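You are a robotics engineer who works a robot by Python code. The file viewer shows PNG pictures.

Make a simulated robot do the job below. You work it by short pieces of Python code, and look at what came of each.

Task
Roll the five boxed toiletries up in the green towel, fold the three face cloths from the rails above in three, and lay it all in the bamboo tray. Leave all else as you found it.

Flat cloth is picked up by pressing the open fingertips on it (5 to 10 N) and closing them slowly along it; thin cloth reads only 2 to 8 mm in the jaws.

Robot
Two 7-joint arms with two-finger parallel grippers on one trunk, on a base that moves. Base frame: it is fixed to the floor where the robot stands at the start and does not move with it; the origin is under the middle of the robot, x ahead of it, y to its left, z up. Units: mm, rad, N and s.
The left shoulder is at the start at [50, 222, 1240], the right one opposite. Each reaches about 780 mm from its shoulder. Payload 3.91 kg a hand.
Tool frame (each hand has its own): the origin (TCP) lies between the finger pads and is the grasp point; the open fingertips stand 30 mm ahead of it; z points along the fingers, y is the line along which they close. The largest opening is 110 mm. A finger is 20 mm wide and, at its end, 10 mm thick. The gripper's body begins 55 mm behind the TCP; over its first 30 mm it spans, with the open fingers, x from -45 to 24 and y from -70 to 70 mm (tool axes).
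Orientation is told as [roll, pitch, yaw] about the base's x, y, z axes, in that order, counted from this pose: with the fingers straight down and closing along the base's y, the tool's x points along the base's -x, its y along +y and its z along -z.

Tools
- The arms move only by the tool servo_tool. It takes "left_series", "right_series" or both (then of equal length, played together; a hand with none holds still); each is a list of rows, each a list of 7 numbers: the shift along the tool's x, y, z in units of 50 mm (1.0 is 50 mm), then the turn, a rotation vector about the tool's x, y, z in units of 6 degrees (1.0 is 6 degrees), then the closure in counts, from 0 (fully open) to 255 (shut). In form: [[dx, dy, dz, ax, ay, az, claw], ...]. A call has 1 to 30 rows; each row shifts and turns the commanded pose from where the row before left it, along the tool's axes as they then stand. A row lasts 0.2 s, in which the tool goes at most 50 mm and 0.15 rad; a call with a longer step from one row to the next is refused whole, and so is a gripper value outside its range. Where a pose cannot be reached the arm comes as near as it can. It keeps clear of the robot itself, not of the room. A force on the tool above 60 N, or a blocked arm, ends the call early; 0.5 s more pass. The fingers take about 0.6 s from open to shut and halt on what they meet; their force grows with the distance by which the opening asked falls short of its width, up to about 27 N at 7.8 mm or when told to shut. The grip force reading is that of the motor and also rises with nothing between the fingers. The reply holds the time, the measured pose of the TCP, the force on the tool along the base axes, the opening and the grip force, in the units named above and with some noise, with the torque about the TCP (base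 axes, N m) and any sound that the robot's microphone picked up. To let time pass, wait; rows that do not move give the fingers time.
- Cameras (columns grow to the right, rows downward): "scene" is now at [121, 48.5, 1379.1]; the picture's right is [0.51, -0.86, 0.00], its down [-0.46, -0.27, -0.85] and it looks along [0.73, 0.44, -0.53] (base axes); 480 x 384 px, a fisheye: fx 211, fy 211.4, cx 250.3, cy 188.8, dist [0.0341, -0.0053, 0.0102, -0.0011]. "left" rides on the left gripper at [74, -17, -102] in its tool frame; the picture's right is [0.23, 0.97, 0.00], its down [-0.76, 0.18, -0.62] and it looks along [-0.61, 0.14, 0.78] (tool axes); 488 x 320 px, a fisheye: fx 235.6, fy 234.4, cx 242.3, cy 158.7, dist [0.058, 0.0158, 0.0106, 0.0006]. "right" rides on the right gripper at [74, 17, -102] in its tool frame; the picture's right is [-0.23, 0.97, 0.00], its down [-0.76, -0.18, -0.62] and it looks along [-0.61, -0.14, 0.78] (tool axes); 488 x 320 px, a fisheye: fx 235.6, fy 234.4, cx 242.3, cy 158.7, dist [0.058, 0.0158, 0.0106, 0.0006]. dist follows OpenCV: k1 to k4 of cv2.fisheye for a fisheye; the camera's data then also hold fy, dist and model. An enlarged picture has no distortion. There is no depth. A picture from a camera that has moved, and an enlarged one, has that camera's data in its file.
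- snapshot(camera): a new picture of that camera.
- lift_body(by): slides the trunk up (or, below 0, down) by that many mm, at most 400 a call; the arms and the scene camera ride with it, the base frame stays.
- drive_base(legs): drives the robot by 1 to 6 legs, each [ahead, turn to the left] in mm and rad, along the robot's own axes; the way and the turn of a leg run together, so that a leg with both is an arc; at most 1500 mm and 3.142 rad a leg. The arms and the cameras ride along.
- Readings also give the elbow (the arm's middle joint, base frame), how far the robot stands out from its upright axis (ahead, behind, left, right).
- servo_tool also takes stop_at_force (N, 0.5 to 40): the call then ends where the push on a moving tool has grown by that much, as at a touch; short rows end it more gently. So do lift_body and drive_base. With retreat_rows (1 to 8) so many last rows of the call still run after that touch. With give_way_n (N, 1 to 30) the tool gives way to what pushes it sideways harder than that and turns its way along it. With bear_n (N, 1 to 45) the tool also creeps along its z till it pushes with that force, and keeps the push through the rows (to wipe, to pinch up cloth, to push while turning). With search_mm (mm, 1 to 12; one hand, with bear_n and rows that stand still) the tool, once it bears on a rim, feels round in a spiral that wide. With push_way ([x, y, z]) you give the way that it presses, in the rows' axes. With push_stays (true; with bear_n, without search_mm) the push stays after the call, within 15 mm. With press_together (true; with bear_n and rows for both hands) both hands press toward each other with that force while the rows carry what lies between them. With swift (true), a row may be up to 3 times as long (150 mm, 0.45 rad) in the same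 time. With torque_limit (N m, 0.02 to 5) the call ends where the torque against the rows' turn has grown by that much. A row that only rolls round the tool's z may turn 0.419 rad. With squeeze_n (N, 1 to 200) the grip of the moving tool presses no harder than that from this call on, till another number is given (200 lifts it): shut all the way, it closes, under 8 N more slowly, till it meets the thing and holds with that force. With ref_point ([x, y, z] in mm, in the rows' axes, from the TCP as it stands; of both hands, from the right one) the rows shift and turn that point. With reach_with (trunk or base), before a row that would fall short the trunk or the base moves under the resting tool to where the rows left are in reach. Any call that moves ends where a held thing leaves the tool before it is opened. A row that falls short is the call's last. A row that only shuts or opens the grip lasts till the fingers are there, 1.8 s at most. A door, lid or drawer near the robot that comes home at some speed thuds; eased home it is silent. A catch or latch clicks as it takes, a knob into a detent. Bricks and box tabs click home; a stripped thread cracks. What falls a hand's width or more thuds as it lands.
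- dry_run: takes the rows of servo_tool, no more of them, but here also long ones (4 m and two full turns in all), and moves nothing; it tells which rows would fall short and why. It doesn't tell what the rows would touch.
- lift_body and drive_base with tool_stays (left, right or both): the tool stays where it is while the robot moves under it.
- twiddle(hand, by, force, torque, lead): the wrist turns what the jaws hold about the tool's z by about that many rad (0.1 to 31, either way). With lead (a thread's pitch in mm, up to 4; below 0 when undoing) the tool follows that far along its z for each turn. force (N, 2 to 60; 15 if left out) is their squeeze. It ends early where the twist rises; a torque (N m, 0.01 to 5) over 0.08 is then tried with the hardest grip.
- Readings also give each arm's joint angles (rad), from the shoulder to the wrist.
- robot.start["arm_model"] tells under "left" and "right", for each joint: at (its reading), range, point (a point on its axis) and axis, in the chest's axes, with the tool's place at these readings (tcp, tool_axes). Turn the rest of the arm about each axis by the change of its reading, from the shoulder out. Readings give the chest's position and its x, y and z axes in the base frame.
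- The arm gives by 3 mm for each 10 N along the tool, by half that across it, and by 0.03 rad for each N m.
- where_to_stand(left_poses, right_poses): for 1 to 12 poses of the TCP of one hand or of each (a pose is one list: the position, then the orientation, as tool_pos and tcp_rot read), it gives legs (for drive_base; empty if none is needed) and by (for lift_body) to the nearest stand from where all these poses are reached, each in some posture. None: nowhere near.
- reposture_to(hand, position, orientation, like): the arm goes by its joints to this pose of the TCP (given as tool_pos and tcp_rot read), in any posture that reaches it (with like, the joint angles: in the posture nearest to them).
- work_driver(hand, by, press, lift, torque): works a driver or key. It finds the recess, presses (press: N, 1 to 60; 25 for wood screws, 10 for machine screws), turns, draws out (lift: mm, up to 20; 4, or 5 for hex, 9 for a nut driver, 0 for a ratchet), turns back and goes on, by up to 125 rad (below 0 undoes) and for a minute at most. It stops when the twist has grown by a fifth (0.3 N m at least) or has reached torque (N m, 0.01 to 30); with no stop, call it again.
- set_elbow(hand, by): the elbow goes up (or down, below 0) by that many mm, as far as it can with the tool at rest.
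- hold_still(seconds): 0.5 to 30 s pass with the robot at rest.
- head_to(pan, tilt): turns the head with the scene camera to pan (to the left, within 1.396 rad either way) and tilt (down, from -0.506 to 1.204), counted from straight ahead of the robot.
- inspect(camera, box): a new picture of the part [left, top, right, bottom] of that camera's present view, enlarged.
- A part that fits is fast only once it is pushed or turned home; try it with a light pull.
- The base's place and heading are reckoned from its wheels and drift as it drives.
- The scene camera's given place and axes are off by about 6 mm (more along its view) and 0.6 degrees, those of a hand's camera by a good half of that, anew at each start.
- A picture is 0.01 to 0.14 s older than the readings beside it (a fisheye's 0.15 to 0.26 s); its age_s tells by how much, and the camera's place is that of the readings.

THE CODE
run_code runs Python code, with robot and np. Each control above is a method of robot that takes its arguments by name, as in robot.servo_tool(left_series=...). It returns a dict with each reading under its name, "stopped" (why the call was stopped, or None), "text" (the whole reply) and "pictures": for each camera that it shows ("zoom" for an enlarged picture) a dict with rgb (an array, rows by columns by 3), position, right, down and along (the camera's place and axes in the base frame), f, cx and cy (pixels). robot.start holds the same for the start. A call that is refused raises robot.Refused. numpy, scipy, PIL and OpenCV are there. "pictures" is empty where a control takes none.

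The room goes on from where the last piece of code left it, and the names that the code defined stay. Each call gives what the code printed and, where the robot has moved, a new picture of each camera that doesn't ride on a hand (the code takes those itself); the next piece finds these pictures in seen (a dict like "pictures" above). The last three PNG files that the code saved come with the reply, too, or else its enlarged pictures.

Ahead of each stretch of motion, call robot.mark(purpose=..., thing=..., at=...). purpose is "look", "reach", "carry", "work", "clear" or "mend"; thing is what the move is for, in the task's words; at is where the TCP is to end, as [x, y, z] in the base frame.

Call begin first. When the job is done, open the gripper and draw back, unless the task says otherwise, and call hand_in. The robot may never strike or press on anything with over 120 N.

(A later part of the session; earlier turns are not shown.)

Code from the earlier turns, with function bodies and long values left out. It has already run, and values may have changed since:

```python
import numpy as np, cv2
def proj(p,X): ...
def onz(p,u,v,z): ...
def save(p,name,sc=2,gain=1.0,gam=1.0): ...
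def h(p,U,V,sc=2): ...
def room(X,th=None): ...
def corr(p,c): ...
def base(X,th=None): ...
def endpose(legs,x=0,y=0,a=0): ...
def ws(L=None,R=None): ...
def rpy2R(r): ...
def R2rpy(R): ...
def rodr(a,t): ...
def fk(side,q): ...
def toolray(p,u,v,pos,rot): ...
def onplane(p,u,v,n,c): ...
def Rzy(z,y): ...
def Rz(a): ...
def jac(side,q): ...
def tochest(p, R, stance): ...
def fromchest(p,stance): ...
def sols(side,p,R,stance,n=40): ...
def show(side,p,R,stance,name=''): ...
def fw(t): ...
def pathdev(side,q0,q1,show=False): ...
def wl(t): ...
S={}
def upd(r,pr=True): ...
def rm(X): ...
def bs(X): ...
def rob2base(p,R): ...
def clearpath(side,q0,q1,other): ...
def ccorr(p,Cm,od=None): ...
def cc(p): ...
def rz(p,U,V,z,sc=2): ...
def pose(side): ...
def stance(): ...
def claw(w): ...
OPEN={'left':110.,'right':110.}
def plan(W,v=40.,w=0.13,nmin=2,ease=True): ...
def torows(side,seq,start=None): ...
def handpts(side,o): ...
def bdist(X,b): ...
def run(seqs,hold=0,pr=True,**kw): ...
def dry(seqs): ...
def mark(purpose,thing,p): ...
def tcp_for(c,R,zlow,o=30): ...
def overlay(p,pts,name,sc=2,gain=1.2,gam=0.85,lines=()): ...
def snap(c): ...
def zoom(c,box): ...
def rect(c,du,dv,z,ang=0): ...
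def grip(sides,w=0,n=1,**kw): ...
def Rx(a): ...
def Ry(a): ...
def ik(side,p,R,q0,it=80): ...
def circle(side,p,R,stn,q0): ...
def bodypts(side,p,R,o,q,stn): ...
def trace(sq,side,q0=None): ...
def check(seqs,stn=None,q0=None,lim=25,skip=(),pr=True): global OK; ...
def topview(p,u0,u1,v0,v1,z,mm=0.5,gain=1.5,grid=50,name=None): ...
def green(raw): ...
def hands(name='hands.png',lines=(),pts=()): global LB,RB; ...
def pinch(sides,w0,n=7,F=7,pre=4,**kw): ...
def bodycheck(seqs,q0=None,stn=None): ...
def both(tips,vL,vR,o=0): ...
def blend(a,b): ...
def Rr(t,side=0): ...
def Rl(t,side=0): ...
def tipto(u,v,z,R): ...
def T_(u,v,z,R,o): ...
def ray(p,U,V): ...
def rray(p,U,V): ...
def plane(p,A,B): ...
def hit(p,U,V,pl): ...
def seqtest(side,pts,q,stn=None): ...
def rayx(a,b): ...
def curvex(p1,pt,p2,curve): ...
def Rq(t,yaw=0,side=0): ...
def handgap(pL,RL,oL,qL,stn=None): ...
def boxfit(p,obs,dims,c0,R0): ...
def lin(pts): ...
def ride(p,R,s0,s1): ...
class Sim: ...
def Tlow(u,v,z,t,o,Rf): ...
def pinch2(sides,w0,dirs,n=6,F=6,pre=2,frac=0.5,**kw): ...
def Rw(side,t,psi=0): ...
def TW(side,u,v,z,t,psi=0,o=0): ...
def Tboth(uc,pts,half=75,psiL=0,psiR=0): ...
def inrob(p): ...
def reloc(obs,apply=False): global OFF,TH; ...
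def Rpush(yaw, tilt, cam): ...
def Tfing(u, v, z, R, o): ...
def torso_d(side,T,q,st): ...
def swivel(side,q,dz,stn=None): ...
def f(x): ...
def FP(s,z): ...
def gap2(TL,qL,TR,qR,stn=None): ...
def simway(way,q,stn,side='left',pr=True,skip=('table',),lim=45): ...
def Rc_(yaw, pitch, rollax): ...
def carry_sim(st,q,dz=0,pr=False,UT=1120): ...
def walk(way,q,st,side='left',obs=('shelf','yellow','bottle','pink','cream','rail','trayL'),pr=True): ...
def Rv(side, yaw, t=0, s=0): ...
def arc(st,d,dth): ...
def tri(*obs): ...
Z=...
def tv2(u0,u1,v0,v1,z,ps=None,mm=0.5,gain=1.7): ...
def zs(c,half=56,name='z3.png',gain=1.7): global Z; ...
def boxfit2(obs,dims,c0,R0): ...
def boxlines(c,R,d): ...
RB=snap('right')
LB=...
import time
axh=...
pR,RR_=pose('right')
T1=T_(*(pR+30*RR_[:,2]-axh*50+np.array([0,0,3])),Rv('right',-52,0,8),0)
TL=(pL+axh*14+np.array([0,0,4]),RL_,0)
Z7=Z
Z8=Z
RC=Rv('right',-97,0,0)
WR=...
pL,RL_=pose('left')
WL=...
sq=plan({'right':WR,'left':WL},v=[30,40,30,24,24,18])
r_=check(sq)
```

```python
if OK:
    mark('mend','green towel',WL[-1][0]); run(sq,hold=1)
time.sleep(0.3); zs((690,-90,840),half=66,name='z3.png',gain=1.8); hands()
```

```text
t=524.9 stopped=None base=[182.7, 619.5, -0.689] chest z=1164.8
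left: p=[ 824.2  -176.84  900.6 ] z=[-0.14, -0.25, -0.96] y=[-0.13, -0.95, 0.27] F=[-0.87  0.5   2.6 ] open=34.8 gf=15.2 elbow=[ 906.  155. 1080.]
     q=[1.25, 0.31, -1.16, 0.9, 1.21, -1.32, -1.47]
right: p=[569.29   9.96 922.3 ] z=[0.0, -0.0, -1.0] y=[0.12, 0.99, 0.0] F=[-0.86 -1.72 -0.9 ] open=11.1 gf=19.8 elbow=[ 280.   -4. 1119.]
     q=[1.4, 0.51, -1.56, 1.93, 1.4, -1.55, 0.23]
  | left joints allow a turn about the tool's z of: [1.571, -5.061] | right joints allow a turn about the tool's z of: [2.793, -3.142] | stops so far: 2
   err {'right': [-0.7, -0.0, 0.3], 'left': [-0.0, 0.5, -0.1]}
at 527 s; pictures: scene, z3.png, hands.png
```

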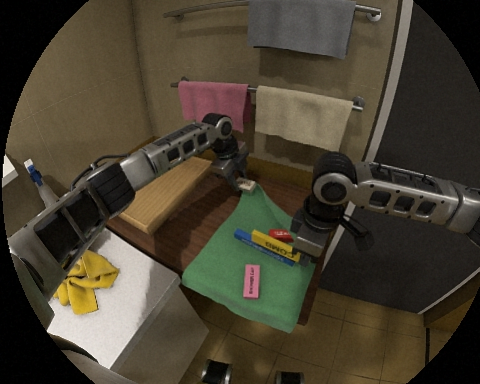

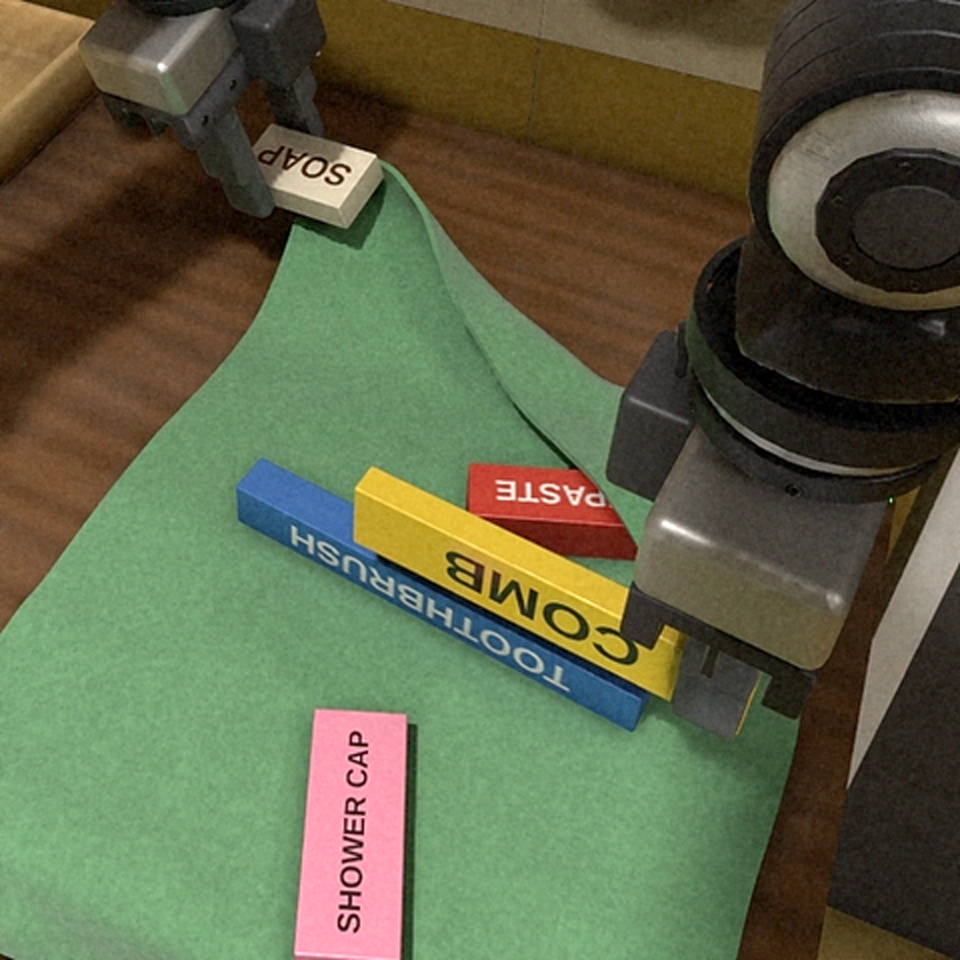

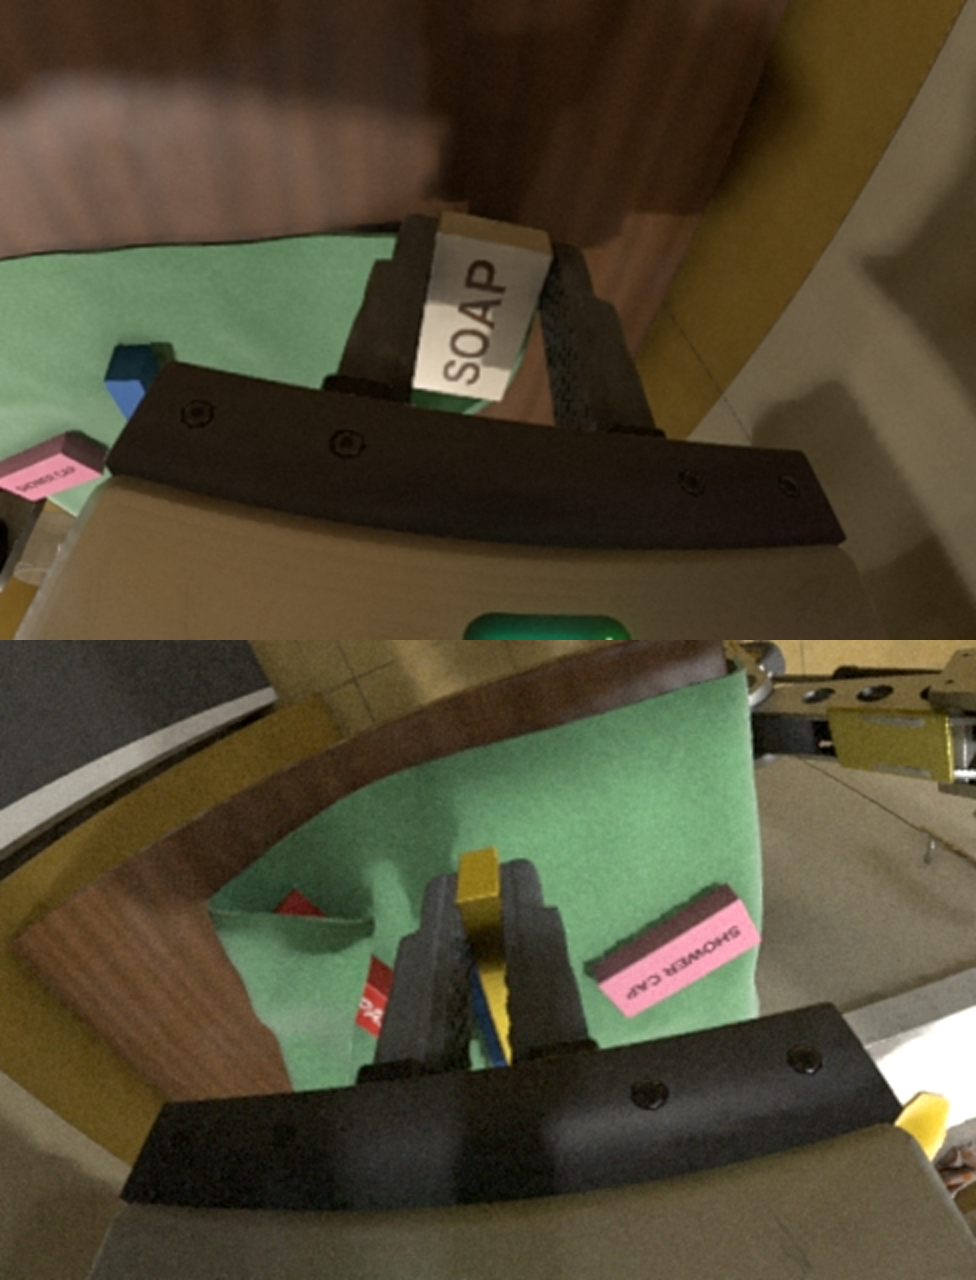

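```python
Z9=Z
Zr=zoom('right',[170,80,330,240]); overlay(Zr,[],'a.png',gain=1.8)
pR,RR_=pose('right')
def onplane(p,U,V,p0,n):
    a,d=rray(p,U,V); return a+d*((p0-a)@n)/(d@n)
nrm=RR_[:,1]
for nm,(U,V) in {'top+':(356,486),'bot+':(355,542),'bot-':(738,735),'bot mid':(671,698)}.items():
    X=onplane(Z9,U,V,pR+nrm*5.7,nrm); print(nm,X.round(1),(RR_.T@(X-pR)).round(1))
print('brush',[rz(Z9,U,V,854).round(1).tolist() for U,V in [(262,459),(238,489),(641,700)]],[rz(Z9,U,V,833).round(1).tolist() for U,V in [(239,521),(634,729)]])
print('paste',[rz(Z9,U,V,851).round(1).tolist() for U,V in [(471,463),(468,510),(570,469),(625,529)]],rz(Z9,635,559,833).round(1))
print('flap corner',rz(RB,373,282,850).round(1),'fold',rz(RB,209,266,840).round(1),'paste end',rz(RB,295,250,833).round(1))
```

```text
top+ [698.9   0.1 912. ] [-129.8    5.7   10.9]
bot+ [698.8   0.1 880.6] [-129.6    5.7   42.4]
bot- [559.6  16.9 881.6] [10.7  5.7 40.7]
bot mid [581.9  14.2 883.1] [-11.8   5.7  39.2]
brush [[756.4, -38.4, 854.0], [758.2, -21.2, 854.0], [590.9, 0.7, 854.0]] [[758.8, -21.4, 833.0], [590.6, -0.5, 833.0]]
paste [[680.3, -73.9, 851.0], [673.3, -51.7, 851.0], [643.1, -87.7, 851.0], [615.2, -68.6, 851.0]] [609.1 -70.3 833. ]
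flap corner [589.7 -49.5 850. ] fold [ 555.5 -129.9  840. ] paste end [568.3 -85.7 833. ]
at 529 s; pictures: a.png
```

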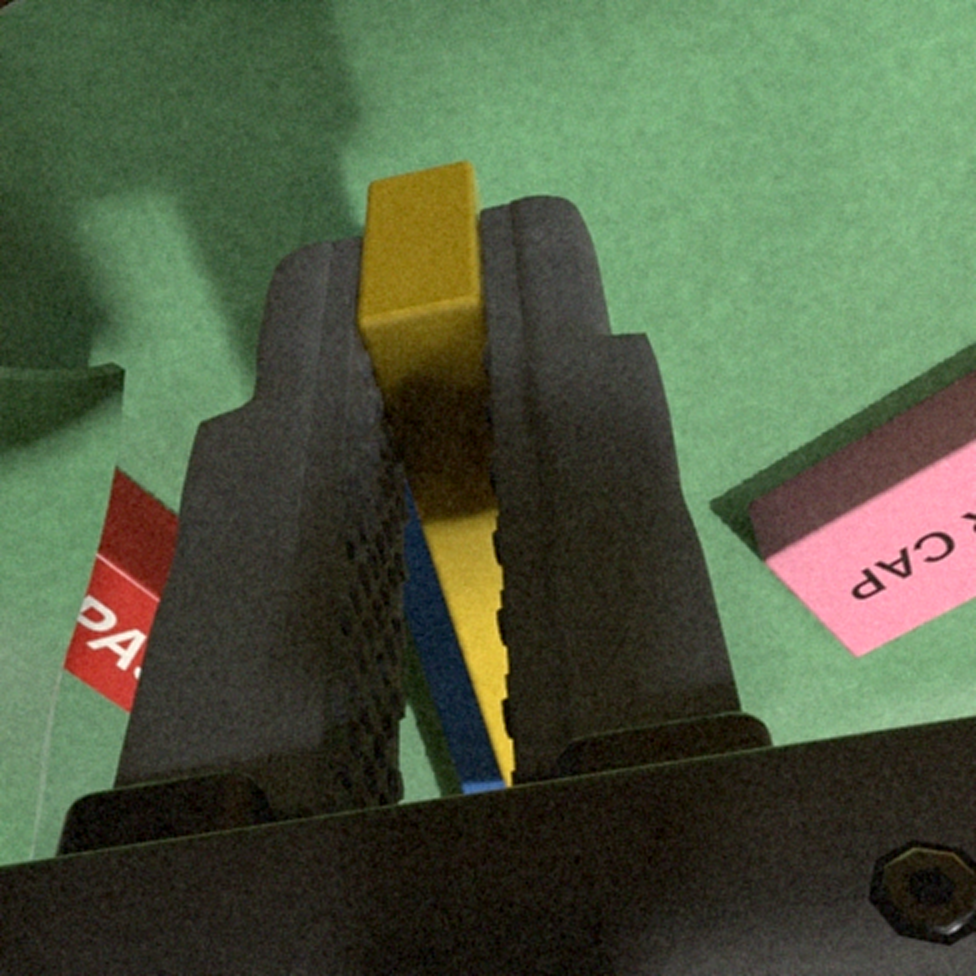

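```python
RC=Rv('right',-97.2,0,0)
WR=[T_(600,-14,884,RC,0),T_(615,-27,871,RC,0)]
RS_=Rv('left',-98,-3,1)
WL=[T_(820,-175,853,Rv('left',-98,2,9),0),T_(820,-163,839,RS_,0)]
sq=plan({'right':WR,'left':WL},v=[16,10]); r_=check(sq)
print(gap2(sq['left'][-1],r_['left'],sq['right'][-1],r_['right']))
if OK:
    mark('carry','comb box',tipto(615,-27,856,RC)); run(sq,hold=1)
    time.sleep(0.3); zs((720,-90,840),half=60,name='z3.png',gain=1.8); hands()
    Zr=zoom('right',[170,80,330,240]); overlay(Zr,[],'a.png',gain=1.8)
```

```text
right rows 7 ikerr 0.0 margin 0.46 J 6 q [1.38, 0.35, -1.57, 1.65, 1.39, -1.52, 0.12] elbow [ 328.   -6. 1110.]
     {}
left rows 7 ikerr 0.0 margin 0.5 J 2 q [1.3, 0.1, -1.28, 0.59, 1.15, -1.47, -1.5] elbow [ 849.  127. 1090.]
     {('tip', 'table'): (8.3, 6)}
(127, 'fore', 'wrist')
t=530.4 stopped=None base=[182.7, 619.5, -0.689] chest z=1164.6
left: p=[ 819.03 -162.73  869.8 ] z=[0.05, -0.03, -1.0] y=[-0.15, -0.99, 0.02] F=[0.89 0.22 0.6 ] open=34.8 gf=15.3 elbow=[ 848.  127. 1090.]
     q=[1.3, 0.1, -1.27, 0.59, 1.14, -1.47, -1.52]
right: p=[614.47 -27.1  900.3 ] z=[0.0, -0.0, -1.0] y=[0.13, 0.99, 0.0] F=[-0.32  2.31 -1.3 ] open=11.1 gf=20.1 elbow=[ 327.   -7. 1112.]
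     q=[1.39, 0.35, -1.58, 1.65, 1.39, -1.5, 0.13]
  | left joints allow a turn about the tool's z of: [1.396, -4.538] | right joints allow a turn about the tool's z of: [3.142, -3.142] | stops so far: 2
   err {'right': [-0.5, -0.1, -0.7], 'left': [0.5, -0.5, 0.8]}
at 533 s; pictures: scene, z3.png, hands.png, a.png
```

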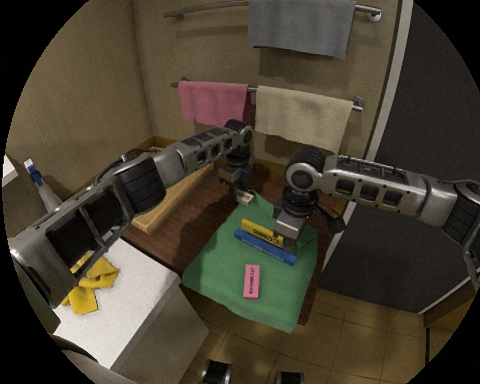

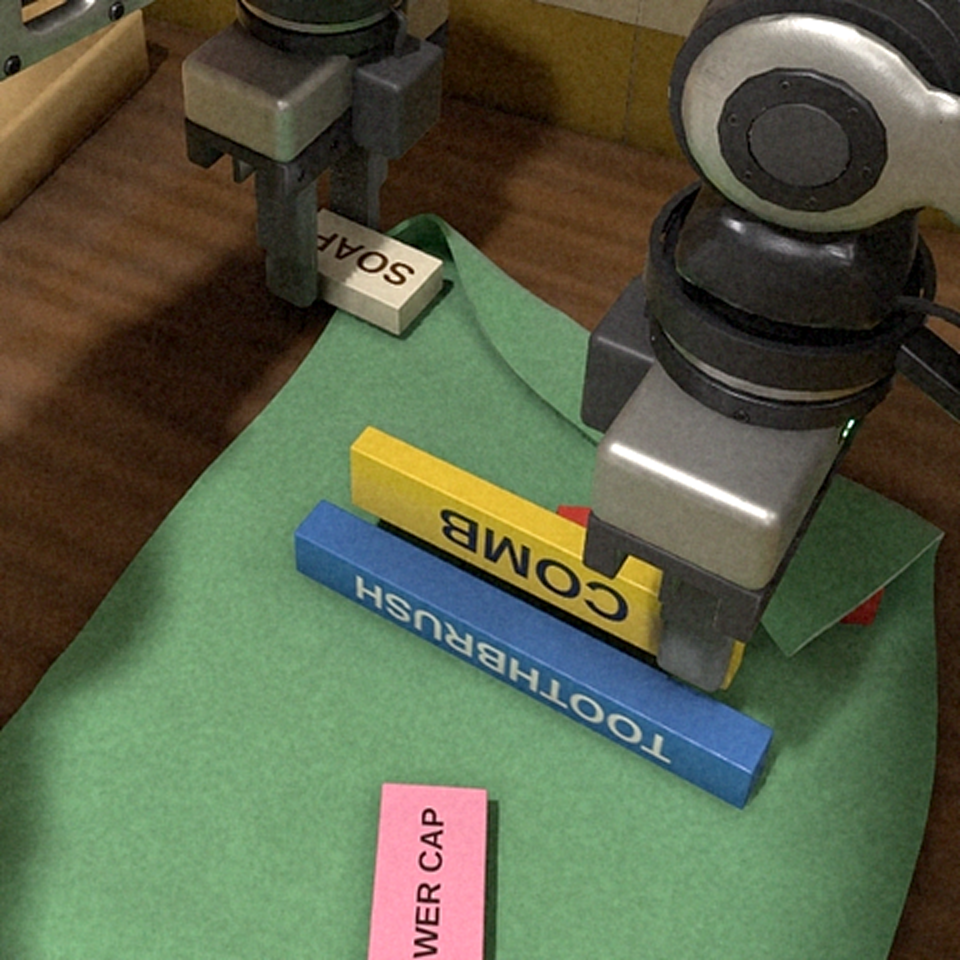

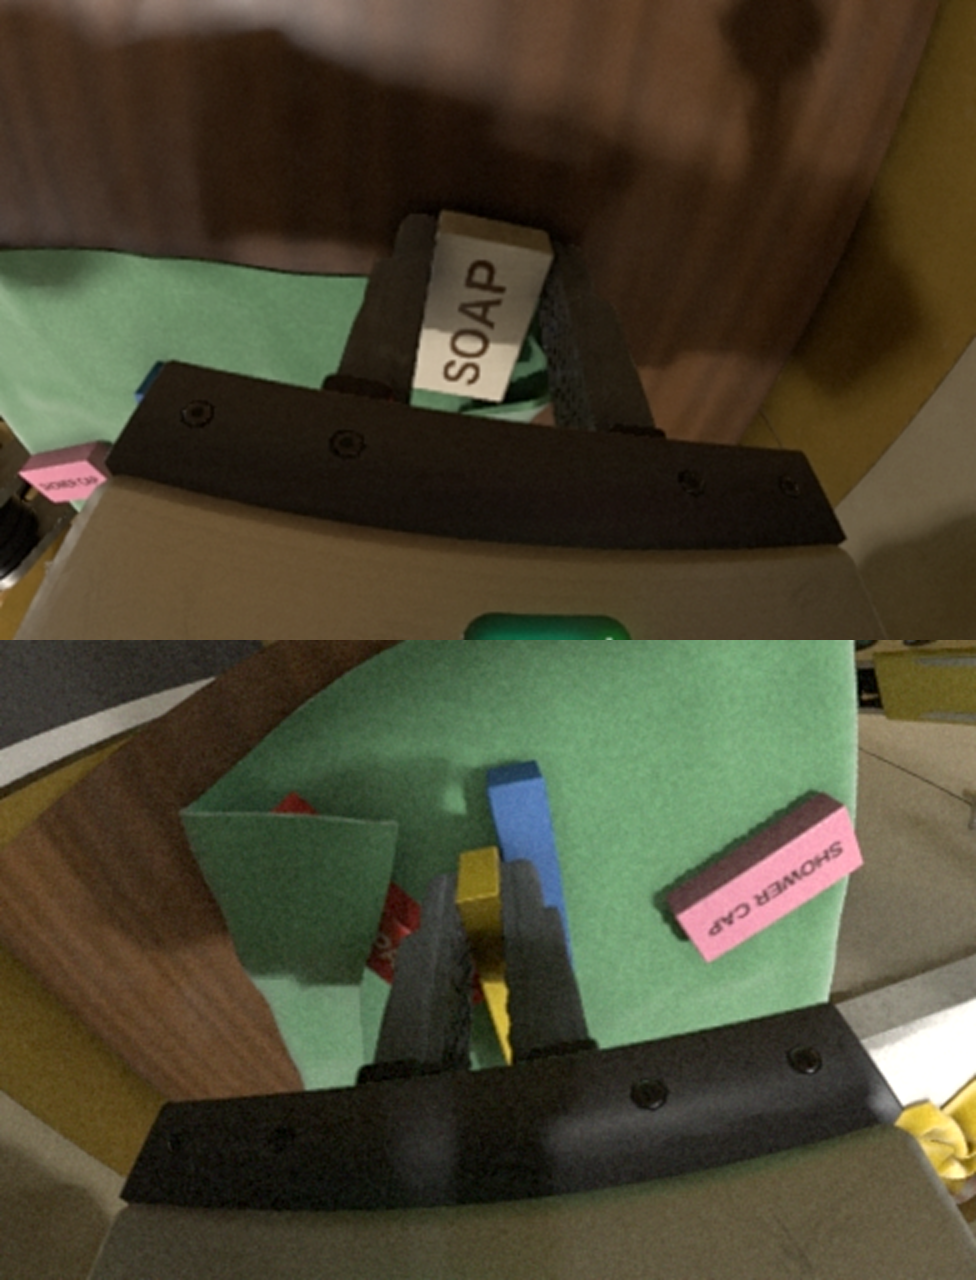

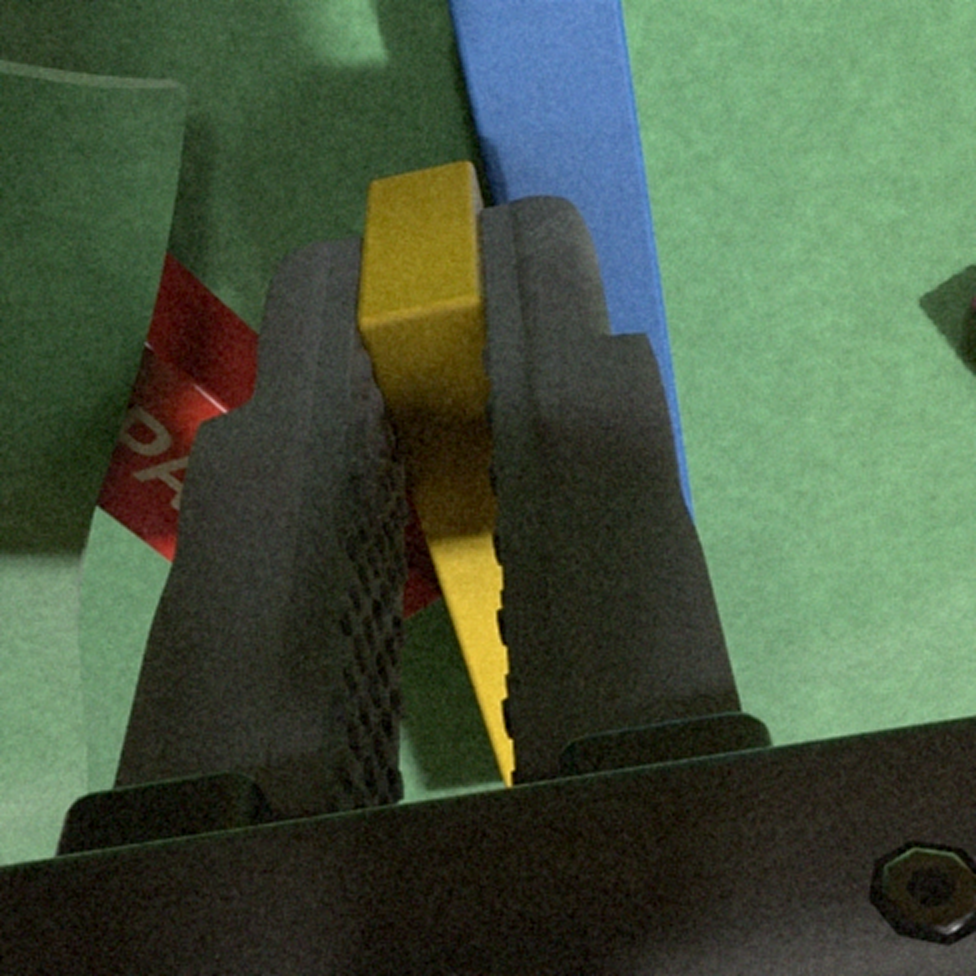

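```python
pR,RR_=pose('right'); Z10=Z
f=lambda X:(RR_.T@(X-pR)).round(1)
for z in (852,854,856):
    print(z,'far',f(rz(Zr,450,0,z)),f(rz(Zr,497,203,z)),'near',f(rz(Zr,622,0,z)),f(rz(Zr,693,520,z)))
print('comb bottom',f(rz(Zr,470,162,859.5)),f(rz(Zr,371,183,859.5)))
print('brush +u',tri((Z10,323,501),(LB,160,362)) , f(rz(Z10,323,501,854)), f(rz(Z10,772,733,854)), 'comb +u bottom near',f(rz(Z10,352,502,858.5)),'-u',f(rz(Z10,727,688,859.5)))
print('brush -u corner',tri((Z10,755,770),(RB,540,135)),tri((Z10,772,733),(RB,487,145)))
```

```text
852 far [25.5  8.5 48.2] [ 0.2  8.5 48.3] near [21.2 27.  48.2] [-56.1  26.2  48.5]
854 far [26.2  8.6 46.2] [ 1.2  8.7 46.3] near [21.9 26.9 46.2] [-54.3  26.1  46.5]
856 far [26.9  8.7 44.2] [ 2.2  8.8 44.3] near [22.6 26.7 44.2] [-52.5  26.   44.5]
comb bottom [ 9.7  7.1 40.8] [ 9.8 -4.5 40.8]
brush +u (array([763.5, -38.8, 847.2]), np.float64(6.1)) [-142.1    7.    46.9] [27.3  8.5 46.2] comb +u bottom near [-131.1    5.    42.3] -u [ 9.9  4.8 40.8]
brush -u corner (array([589.2,   1.5, 856.6]), np.float64(1.1)) (array([587.8, -15.4, 852.7]), np.float64(1.0))
at 533 s; pictures: none, as the robot has not moved
```

```python
pL,RL_=pose('left')
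seqR=[(pR+np.array([-0.2,-1.6,-1]),RR_,0),(pR+np.array([-0.2,-1.6,-3]),RR_,0),(pR+np.array([-0.2,-1.6,-8]),RR_,0),(pR+np.array([-0.2,-1.6,-12]),RR_,0),(pR+np.array([-0.2,-1.6,-14.5]),RR_,0)]
seqL=[(pL+np.array([0,0,-z]),RL_,0) for z in (0.5,1,1.5,2,2.5)]
r=run({'right':seqR,'left':seqL},hold=1)
if abs(S['right_wrist_force'][2])<6:
    r=robot.servo_tool(right_series=[[0,0,0,0,0,0,claw(16)]]*2,left_series=[[0,0,0,0,0,0,claw(50)]]*2); OPEN['right']=16; OPEN['left']=50; upd(r)
time.sleep(0.3); zs((720,-90,840),half=60,name='z3.png',gain=1.8); hands()
```

```text
t=536.4 stopped=None base=[182.7, 619.5, -0.689] chest z=1164.6
left: p=[ 818.99 -162.95  867.4 ] z=[0.05, -0.03, -1.0] y=[-0.15, -0.99, 0.02] F=[0.45 0.29 1.3 ] open=34.8 gf=15.2 elbow=[ 848.  126. 1089.]
     q=[1.3, 0.1, -1.27, 0.58, 1.14, -1.47, -1.52]
right: p=[614.53 -28.74 886.3 ] z=[0.0, -0.0, -1.0] y=[0.13, 0.99, 0.0] F=[-1.7  -0.14  0.1 ] open=11.1 gf=19.9 elbow=[ 328.   -6. 1105.]
     q=[1.36, 0.35, -1.6, 1.63, 1.37, -1.48, 0.12]
  | left joints allow a turn about the tool's z of: [1.396, -4.538] | right joints allow a turn about the tool's z of: [2.967, -3.142] | stops so far: 2
   err {'right': [0.3, -0.0, 0.5], 'left': [-0.0, -0.2, 0.1]}
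t=537.2 stopped=None base=[182.7, 619.5, -0.689] chest z=1164.6
left: p=[ 818.99 -162.95  866.4 ] z=[0.05, -0.03, -1.0] y=[-0.15, -0.99, 0.02] F=[1.13 0.55 1.6 ] open=49.7 gf=0.1 elbow=[ 847.  127. 1089.]
     q=[1.29, 0.09, -1.27, 0.58, 1.14, -1.46, -1.52]
right: p=[614.71 -28.5  886.2 ] z=[-0.0, -0.0, -1.0] y=[0.13, 0.99, -0.0] F=[-0.71 -0.48 -0.6 ] open=15.9 gf=0.0 elbow=[ 329.   -6. 1105.]
     q=[1.36, 0.35, -1.6, 1.63, 1.37, -1.48, 0.12]
  | left joints allow a turn about the tool's z of: [1.396, -4.538] | right joints allow a turn about the tool's z of: [2.967, -3.142] | stops so far: 2
at 537 s; pictures: scene, z3.png, hands.png
```

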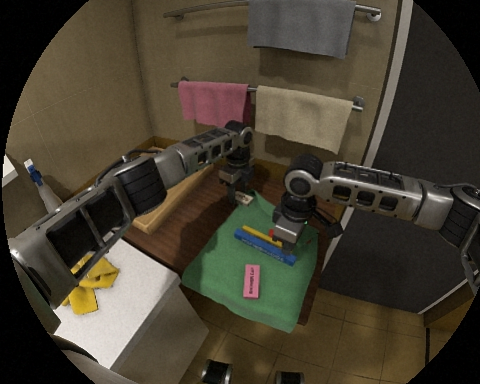

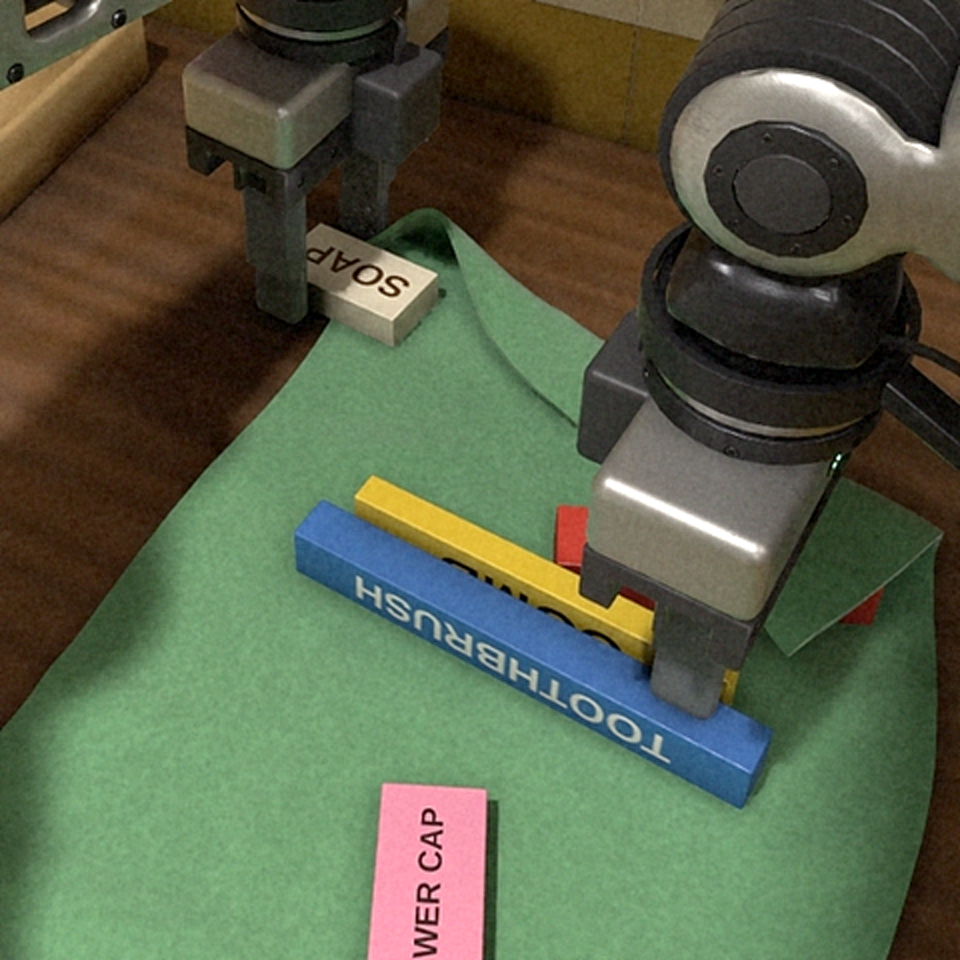

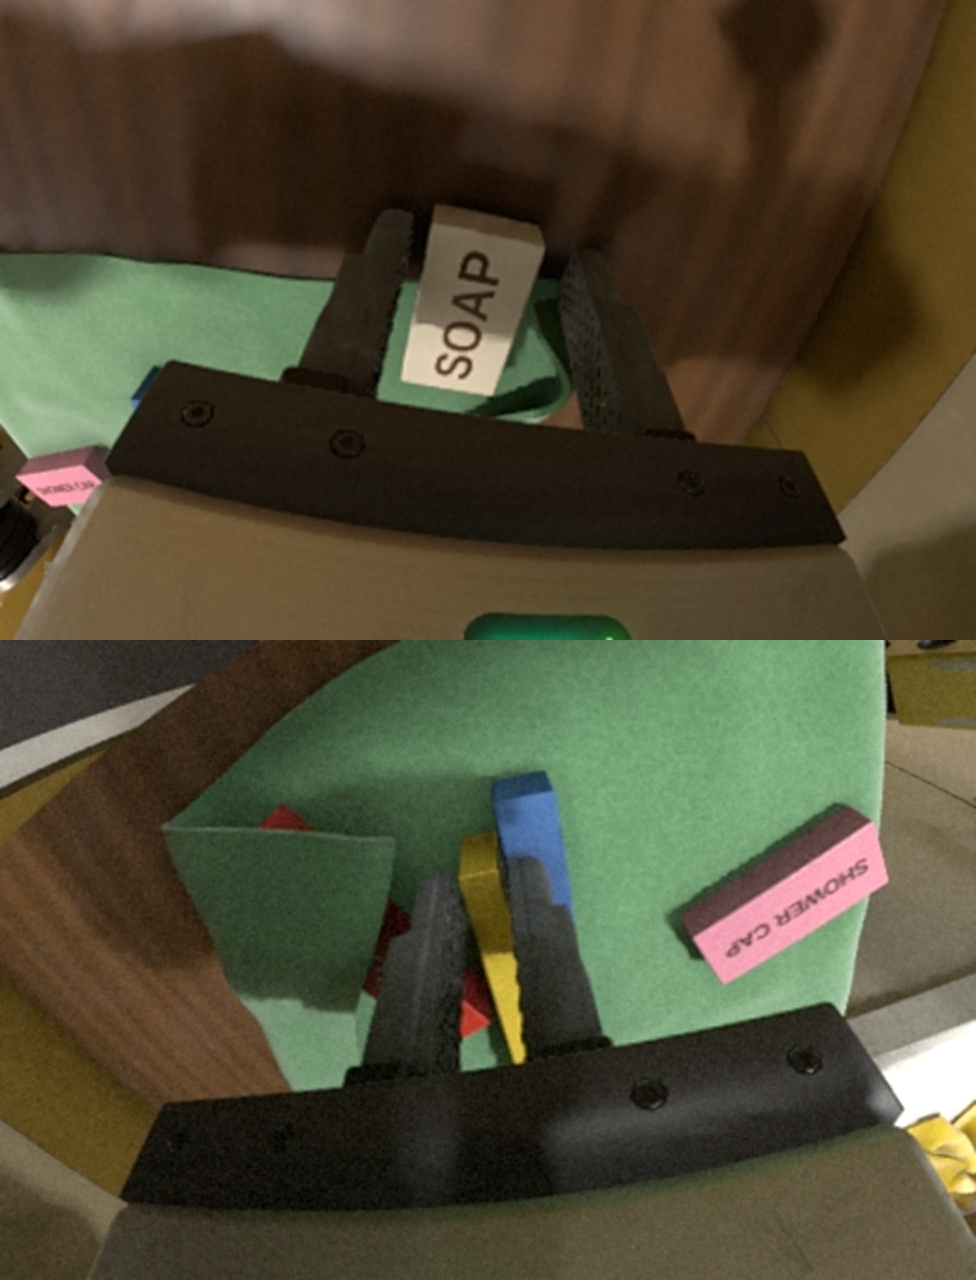

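```python
Z11=Z
print('corner',tri((Z11,790,657),(RB,394,198)),'fold',tri((Z11,944,535),(RB,163,187)))
print('paste -u near bottom',tri((Z11,872,622),(RB,284,165)), 'comb -u top far',tri((Z11,741,675),(RB,460,232)))
print('soap',[rz(Z11,U,V,845).round(1).tolist() for U,V in [(438,274),(393,317),(322,224)]],[rz(LB,U,V,845).round(1).tolist() for U,V in [(433,229),(543,246),(403,379),(493,394)]])
Zl=zoom('left',[200,90,320,210]); overlay(Zl,[],'a.png',gain=2.4)
```

```text
corner (array([590.2, -49.3, 847.3]), np.float64(0.2)) fold (array([ 552.3, -129. ,  840.3]), np.float64(0.9))
paste -u near bottom (array([567.8, -85.3, 833.1]), np.float64(0.3)) comb -u top far (array([603.6, -30.9, 856.5]), np.float64(1.4))
soap [[771.2, -173.7, 845.0], [777.5, -142.1, 845.0], [830.4, -182.0, 845.0]] [[830.3, -146.9, 845.0], [826.8, -180.0, 845.0], [769.6, -136.7, 845.0], [763.6, -170.4, 845.0]]
at 537 s; pictures: a.png
```

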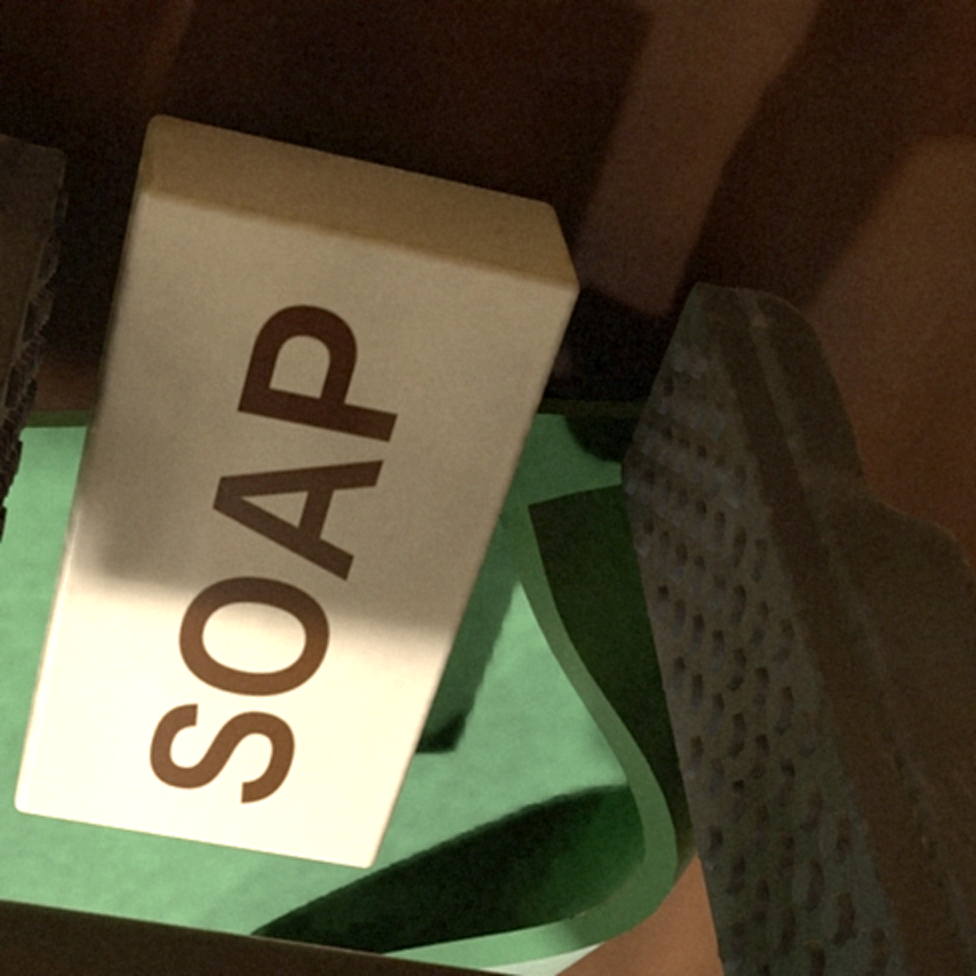

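```python
Zr=zoom('right',[130,130,250,250]); overlay(Zr,[],'a.png',gain=1.7)
pts=[]
for U,V in [(575,425),(540,392),(505,355),(480,315),(462,265)]:
    pts.append([rz(Z11,U,V,z) for z in (833,838,843,848,853,858)])
overlay(Zr,[p for l in pts for p in l],'a.png',gain=1.7)
print([l[2].round().tolist() for l in pts])
```

```text
[[690.0, -119.0, 843.0], [708.0, -130.0, 843.0], [728.0, -143.0, 843.0], [746.0, -160.0, 843.0], [765.0, -185.0, 843.0]]
at 537 s; pictures: a.png
```

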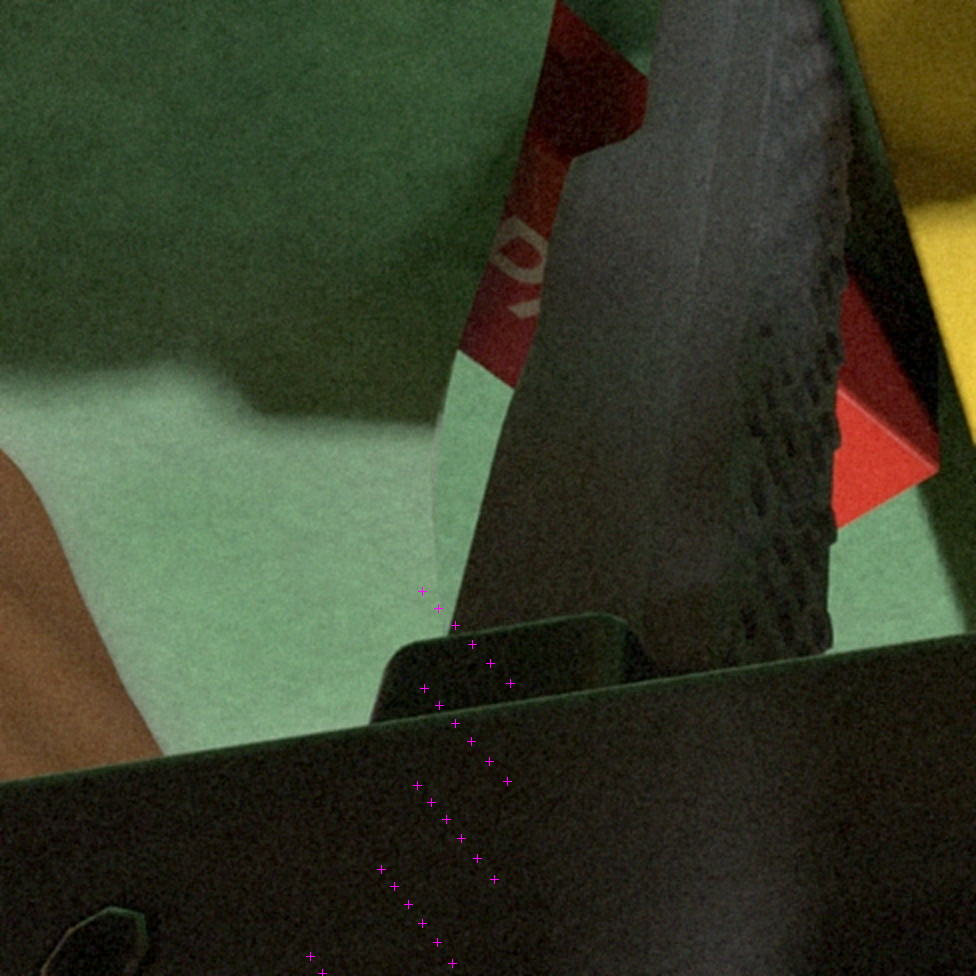

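```python
pL,RL_=pose('left'); pR,RR_=pose('right')
RS2=Rv('left',-98,0,0)
TL=T_(826.3,-163.5,836.5,RS2,47)
RW=Rv('right',-76,0,0)
sq=plan({'right':[T_(615,-29,874,RC,14),T_(655,-75,880,Rv('right',-85,0,0),2)],'left':[(pL+np.array([3,-0.3,0]),Rv('left',-98,-1.5,0.5),49),TL]},v=[10,25]); r_=check(sq)
print(gap2(sq['left'][-1],r_['left'],sq['right'][-1],r_['right']))
if OK:
    mark('reach','soap box',TL[0]); run(sq)
    r=grip(['left'],0,1); upd(r)
    time.sleep(0.3); Zl=zoom('left',[200,90,320,210]); overlay(Zl,[],'a.png',gain=2.4); hands()
```

```text
right rows 6 ikerr 0.0 margin 0.49 J 6 q [1.42, 0.19, -1.57, 1.31, 1.43, -1.51, -0.26] elbow [ 376.   -5. 1120.]
     {}
left rows 6 ikerr 0.0001 margin 0.42 J 4 q [1.31, 0.06, -1.24, 0.45, 1.18, -1.47, -1.61] elbow [ 838.  123. 1094.]
     {('tip', 'table'): (5.3, 0)}
(92, 'fore', 'wrist')
t=538.9 stopped=None base=[182.7, 619.5, -0.689] chest z=1164.6
left: p=[ 825.81 -163.38  867.1 ] z=[0.0, 0.0, -1.0] y=[-0.14, -0.99, -0.0] F=[-0.29  1.31 -0.3 ] open=46.7 gf=0.2 elbow=[ 835.  122. 1095.]
     q=[1.31, 0.05, -1.24, 0.44, 1.18, -1.47, -1.61]
right: p=[655.55 -75.11 909.9 ] z=[-0.0, 0.0, -1.0] y=[-0.09, 1.0, 0.0] F=[ 0.17  0.24 -0.8 ] open=0.0 gf=0.1 elbow=[ 377.   -5. 1118.]
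     q=[1.41, 0.18, -1.56, 1.31, 1.43, -1.52, -0.27]
  | left joints allow a turn about the tool's z of: [1.396, -4.538] | right joints allow a turn about the tool's z of: [3.316, -2.618] | stops so far: 2
   err {'right': [0.5, -0.1, -0.1], 'left': [-0.5, 0.1, 0.6]}
t=540.0 stopped=None base=[182.7, 619.5, -0.689] chest z=1164.6
left: p=[ 826.2  -163.17  867.1 ] z=[0.0, 0.0, -1.0] y=[-0.14, -0.99, -0.0] F=[-0.49  0.35 -0.2 ] open=33.8 gf=13.0 elbow=[ 835.  122. 1095.]
     q=[1.31, 0.05, -1.24, 0.44, 1.18, -1.47, -1.61]
right: p=[655.1  -75.04 910.  ] z=[-0.0, 0.0, -1.0] y=[-0.09, 1.0, 0.0] F=[ 0.06  0.08 -1.  ] open=0.0 gf=0.0 elbow=[ 377.   -5. 1118.]
     q=[1.41, 0.19, -1.56, 1.31, 1.43, -1.52, -0.27]
  | left joints allow a turn about the tool's z of: [1.396, -4.538] | stops so far: 2
at 541 s; pictures: scene, a.png, hands.png
```

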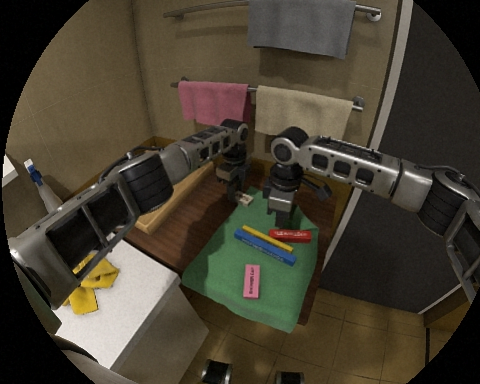

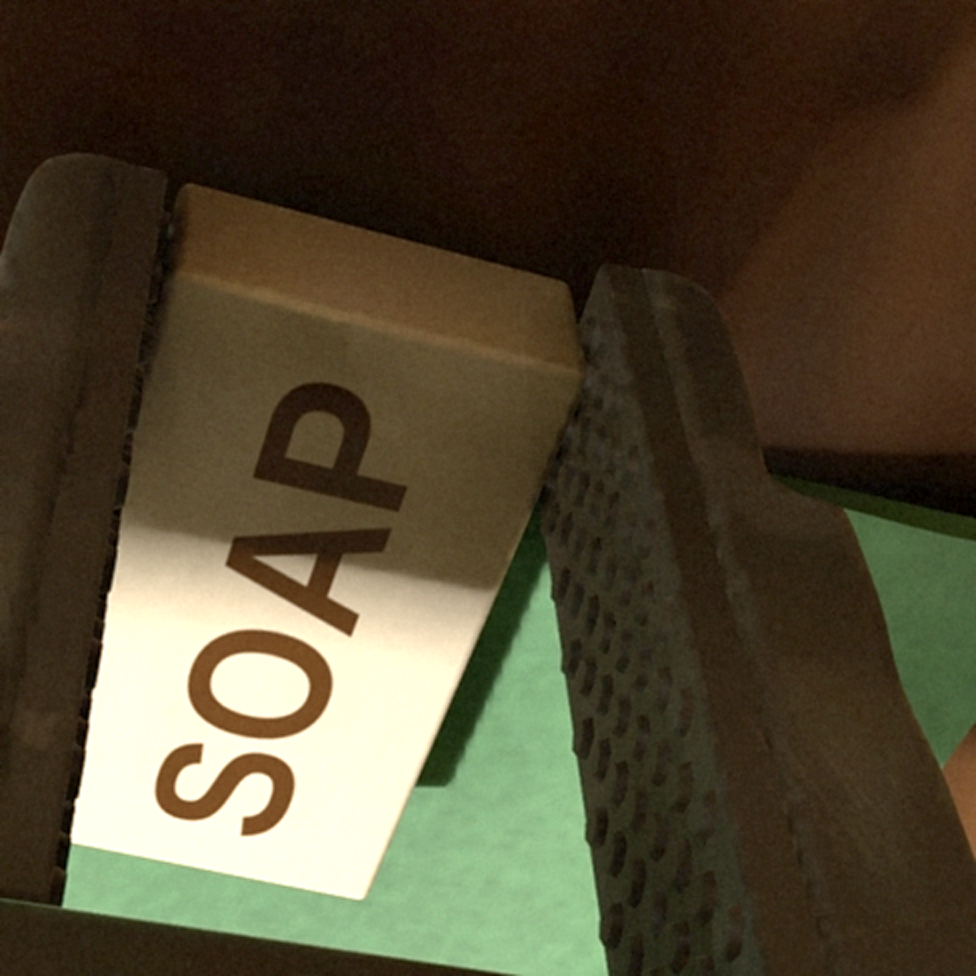

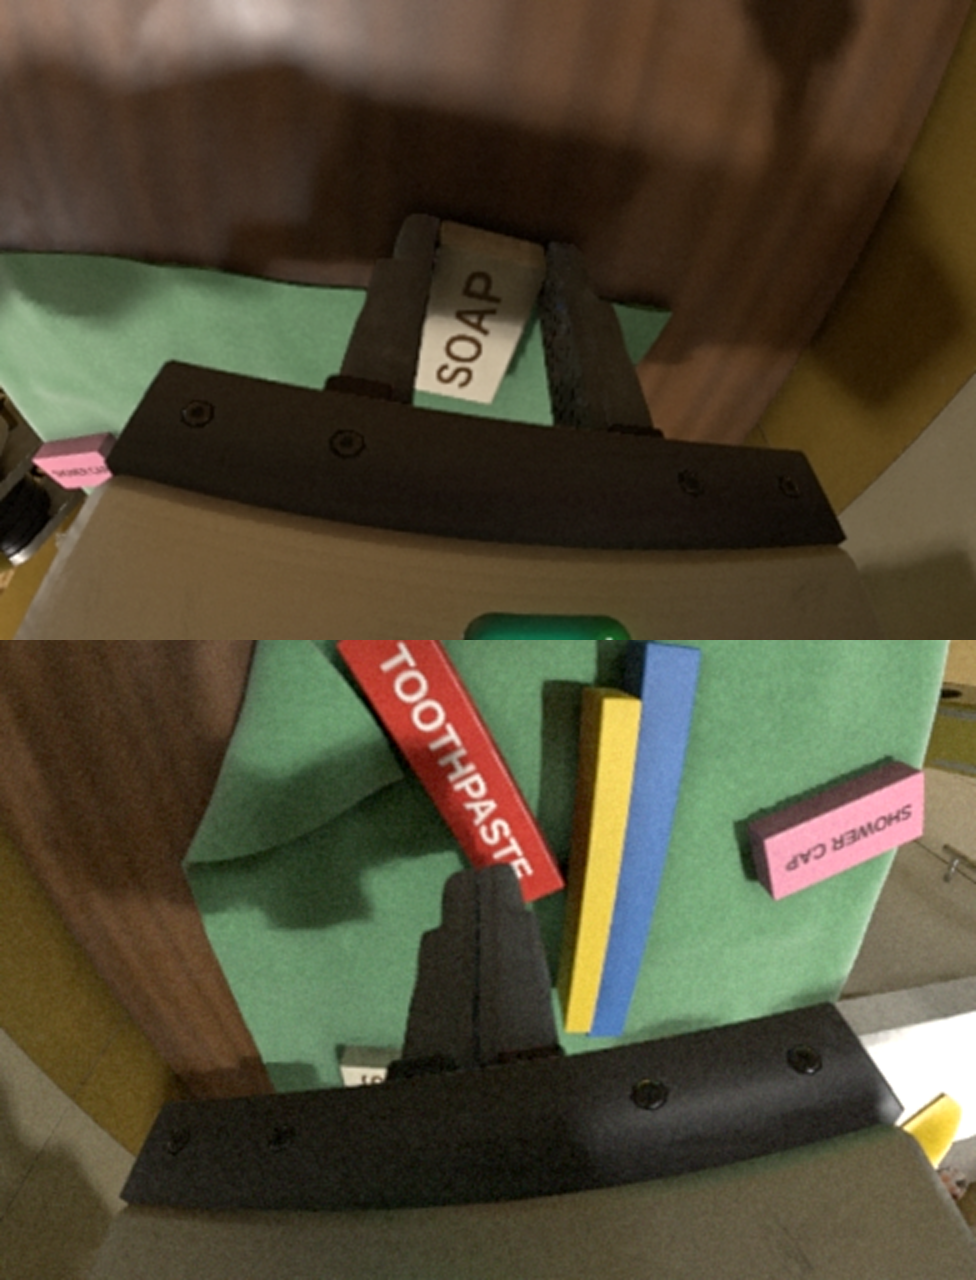

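```python
zs((680,-100,840),half=56,name='z3.png',gain=1.8); Z12=Z
print('paste',[rz(RB,U,V,851).round(1).tolist() for U,V in [(563,247),(526,262),(338,8),(432,0)]])
print('ear',rz(RB,410,138,840).round(1),rz(RB,188,222,840).round(1))
print('comb',[rz(RB,U,V,861.5).round(1).tolist() for U,V in [(603,58),(641,60),(566,392),(590,393)]])
print('cap',[rz(RB,U,V,846.5).round(1).tolist() for U,V in [(762,203),(774,259),(923,130),(923,198)]])
print('+u corner',rz(LB,671,312,833).round(1))
```

```text
paste [[673.1, -45.7, 851.0], [678.0, -60.6, 851.0], [574.9, -108.7, 851.0], [578.5, -79.3, 851.0]]
ear [625.1 -97.2 840. ] [ 640.4 -203.5  840. ]
comb [[601.7, -30.4, 861.5], [603.1, -18.6, 861.5], [744.5, -48.3, 861.5], [747.1, -36.9, 861.5]]
cap [[663.8, 39.3, 846.5], [692.2, 51.1, 846.5], [632.9, 116.2, 846.5], [665.6, 129.3, 846.5]]
+u corner [ 804.1 -234.9  833. ]
at 542 s; pictures: z3.png
```

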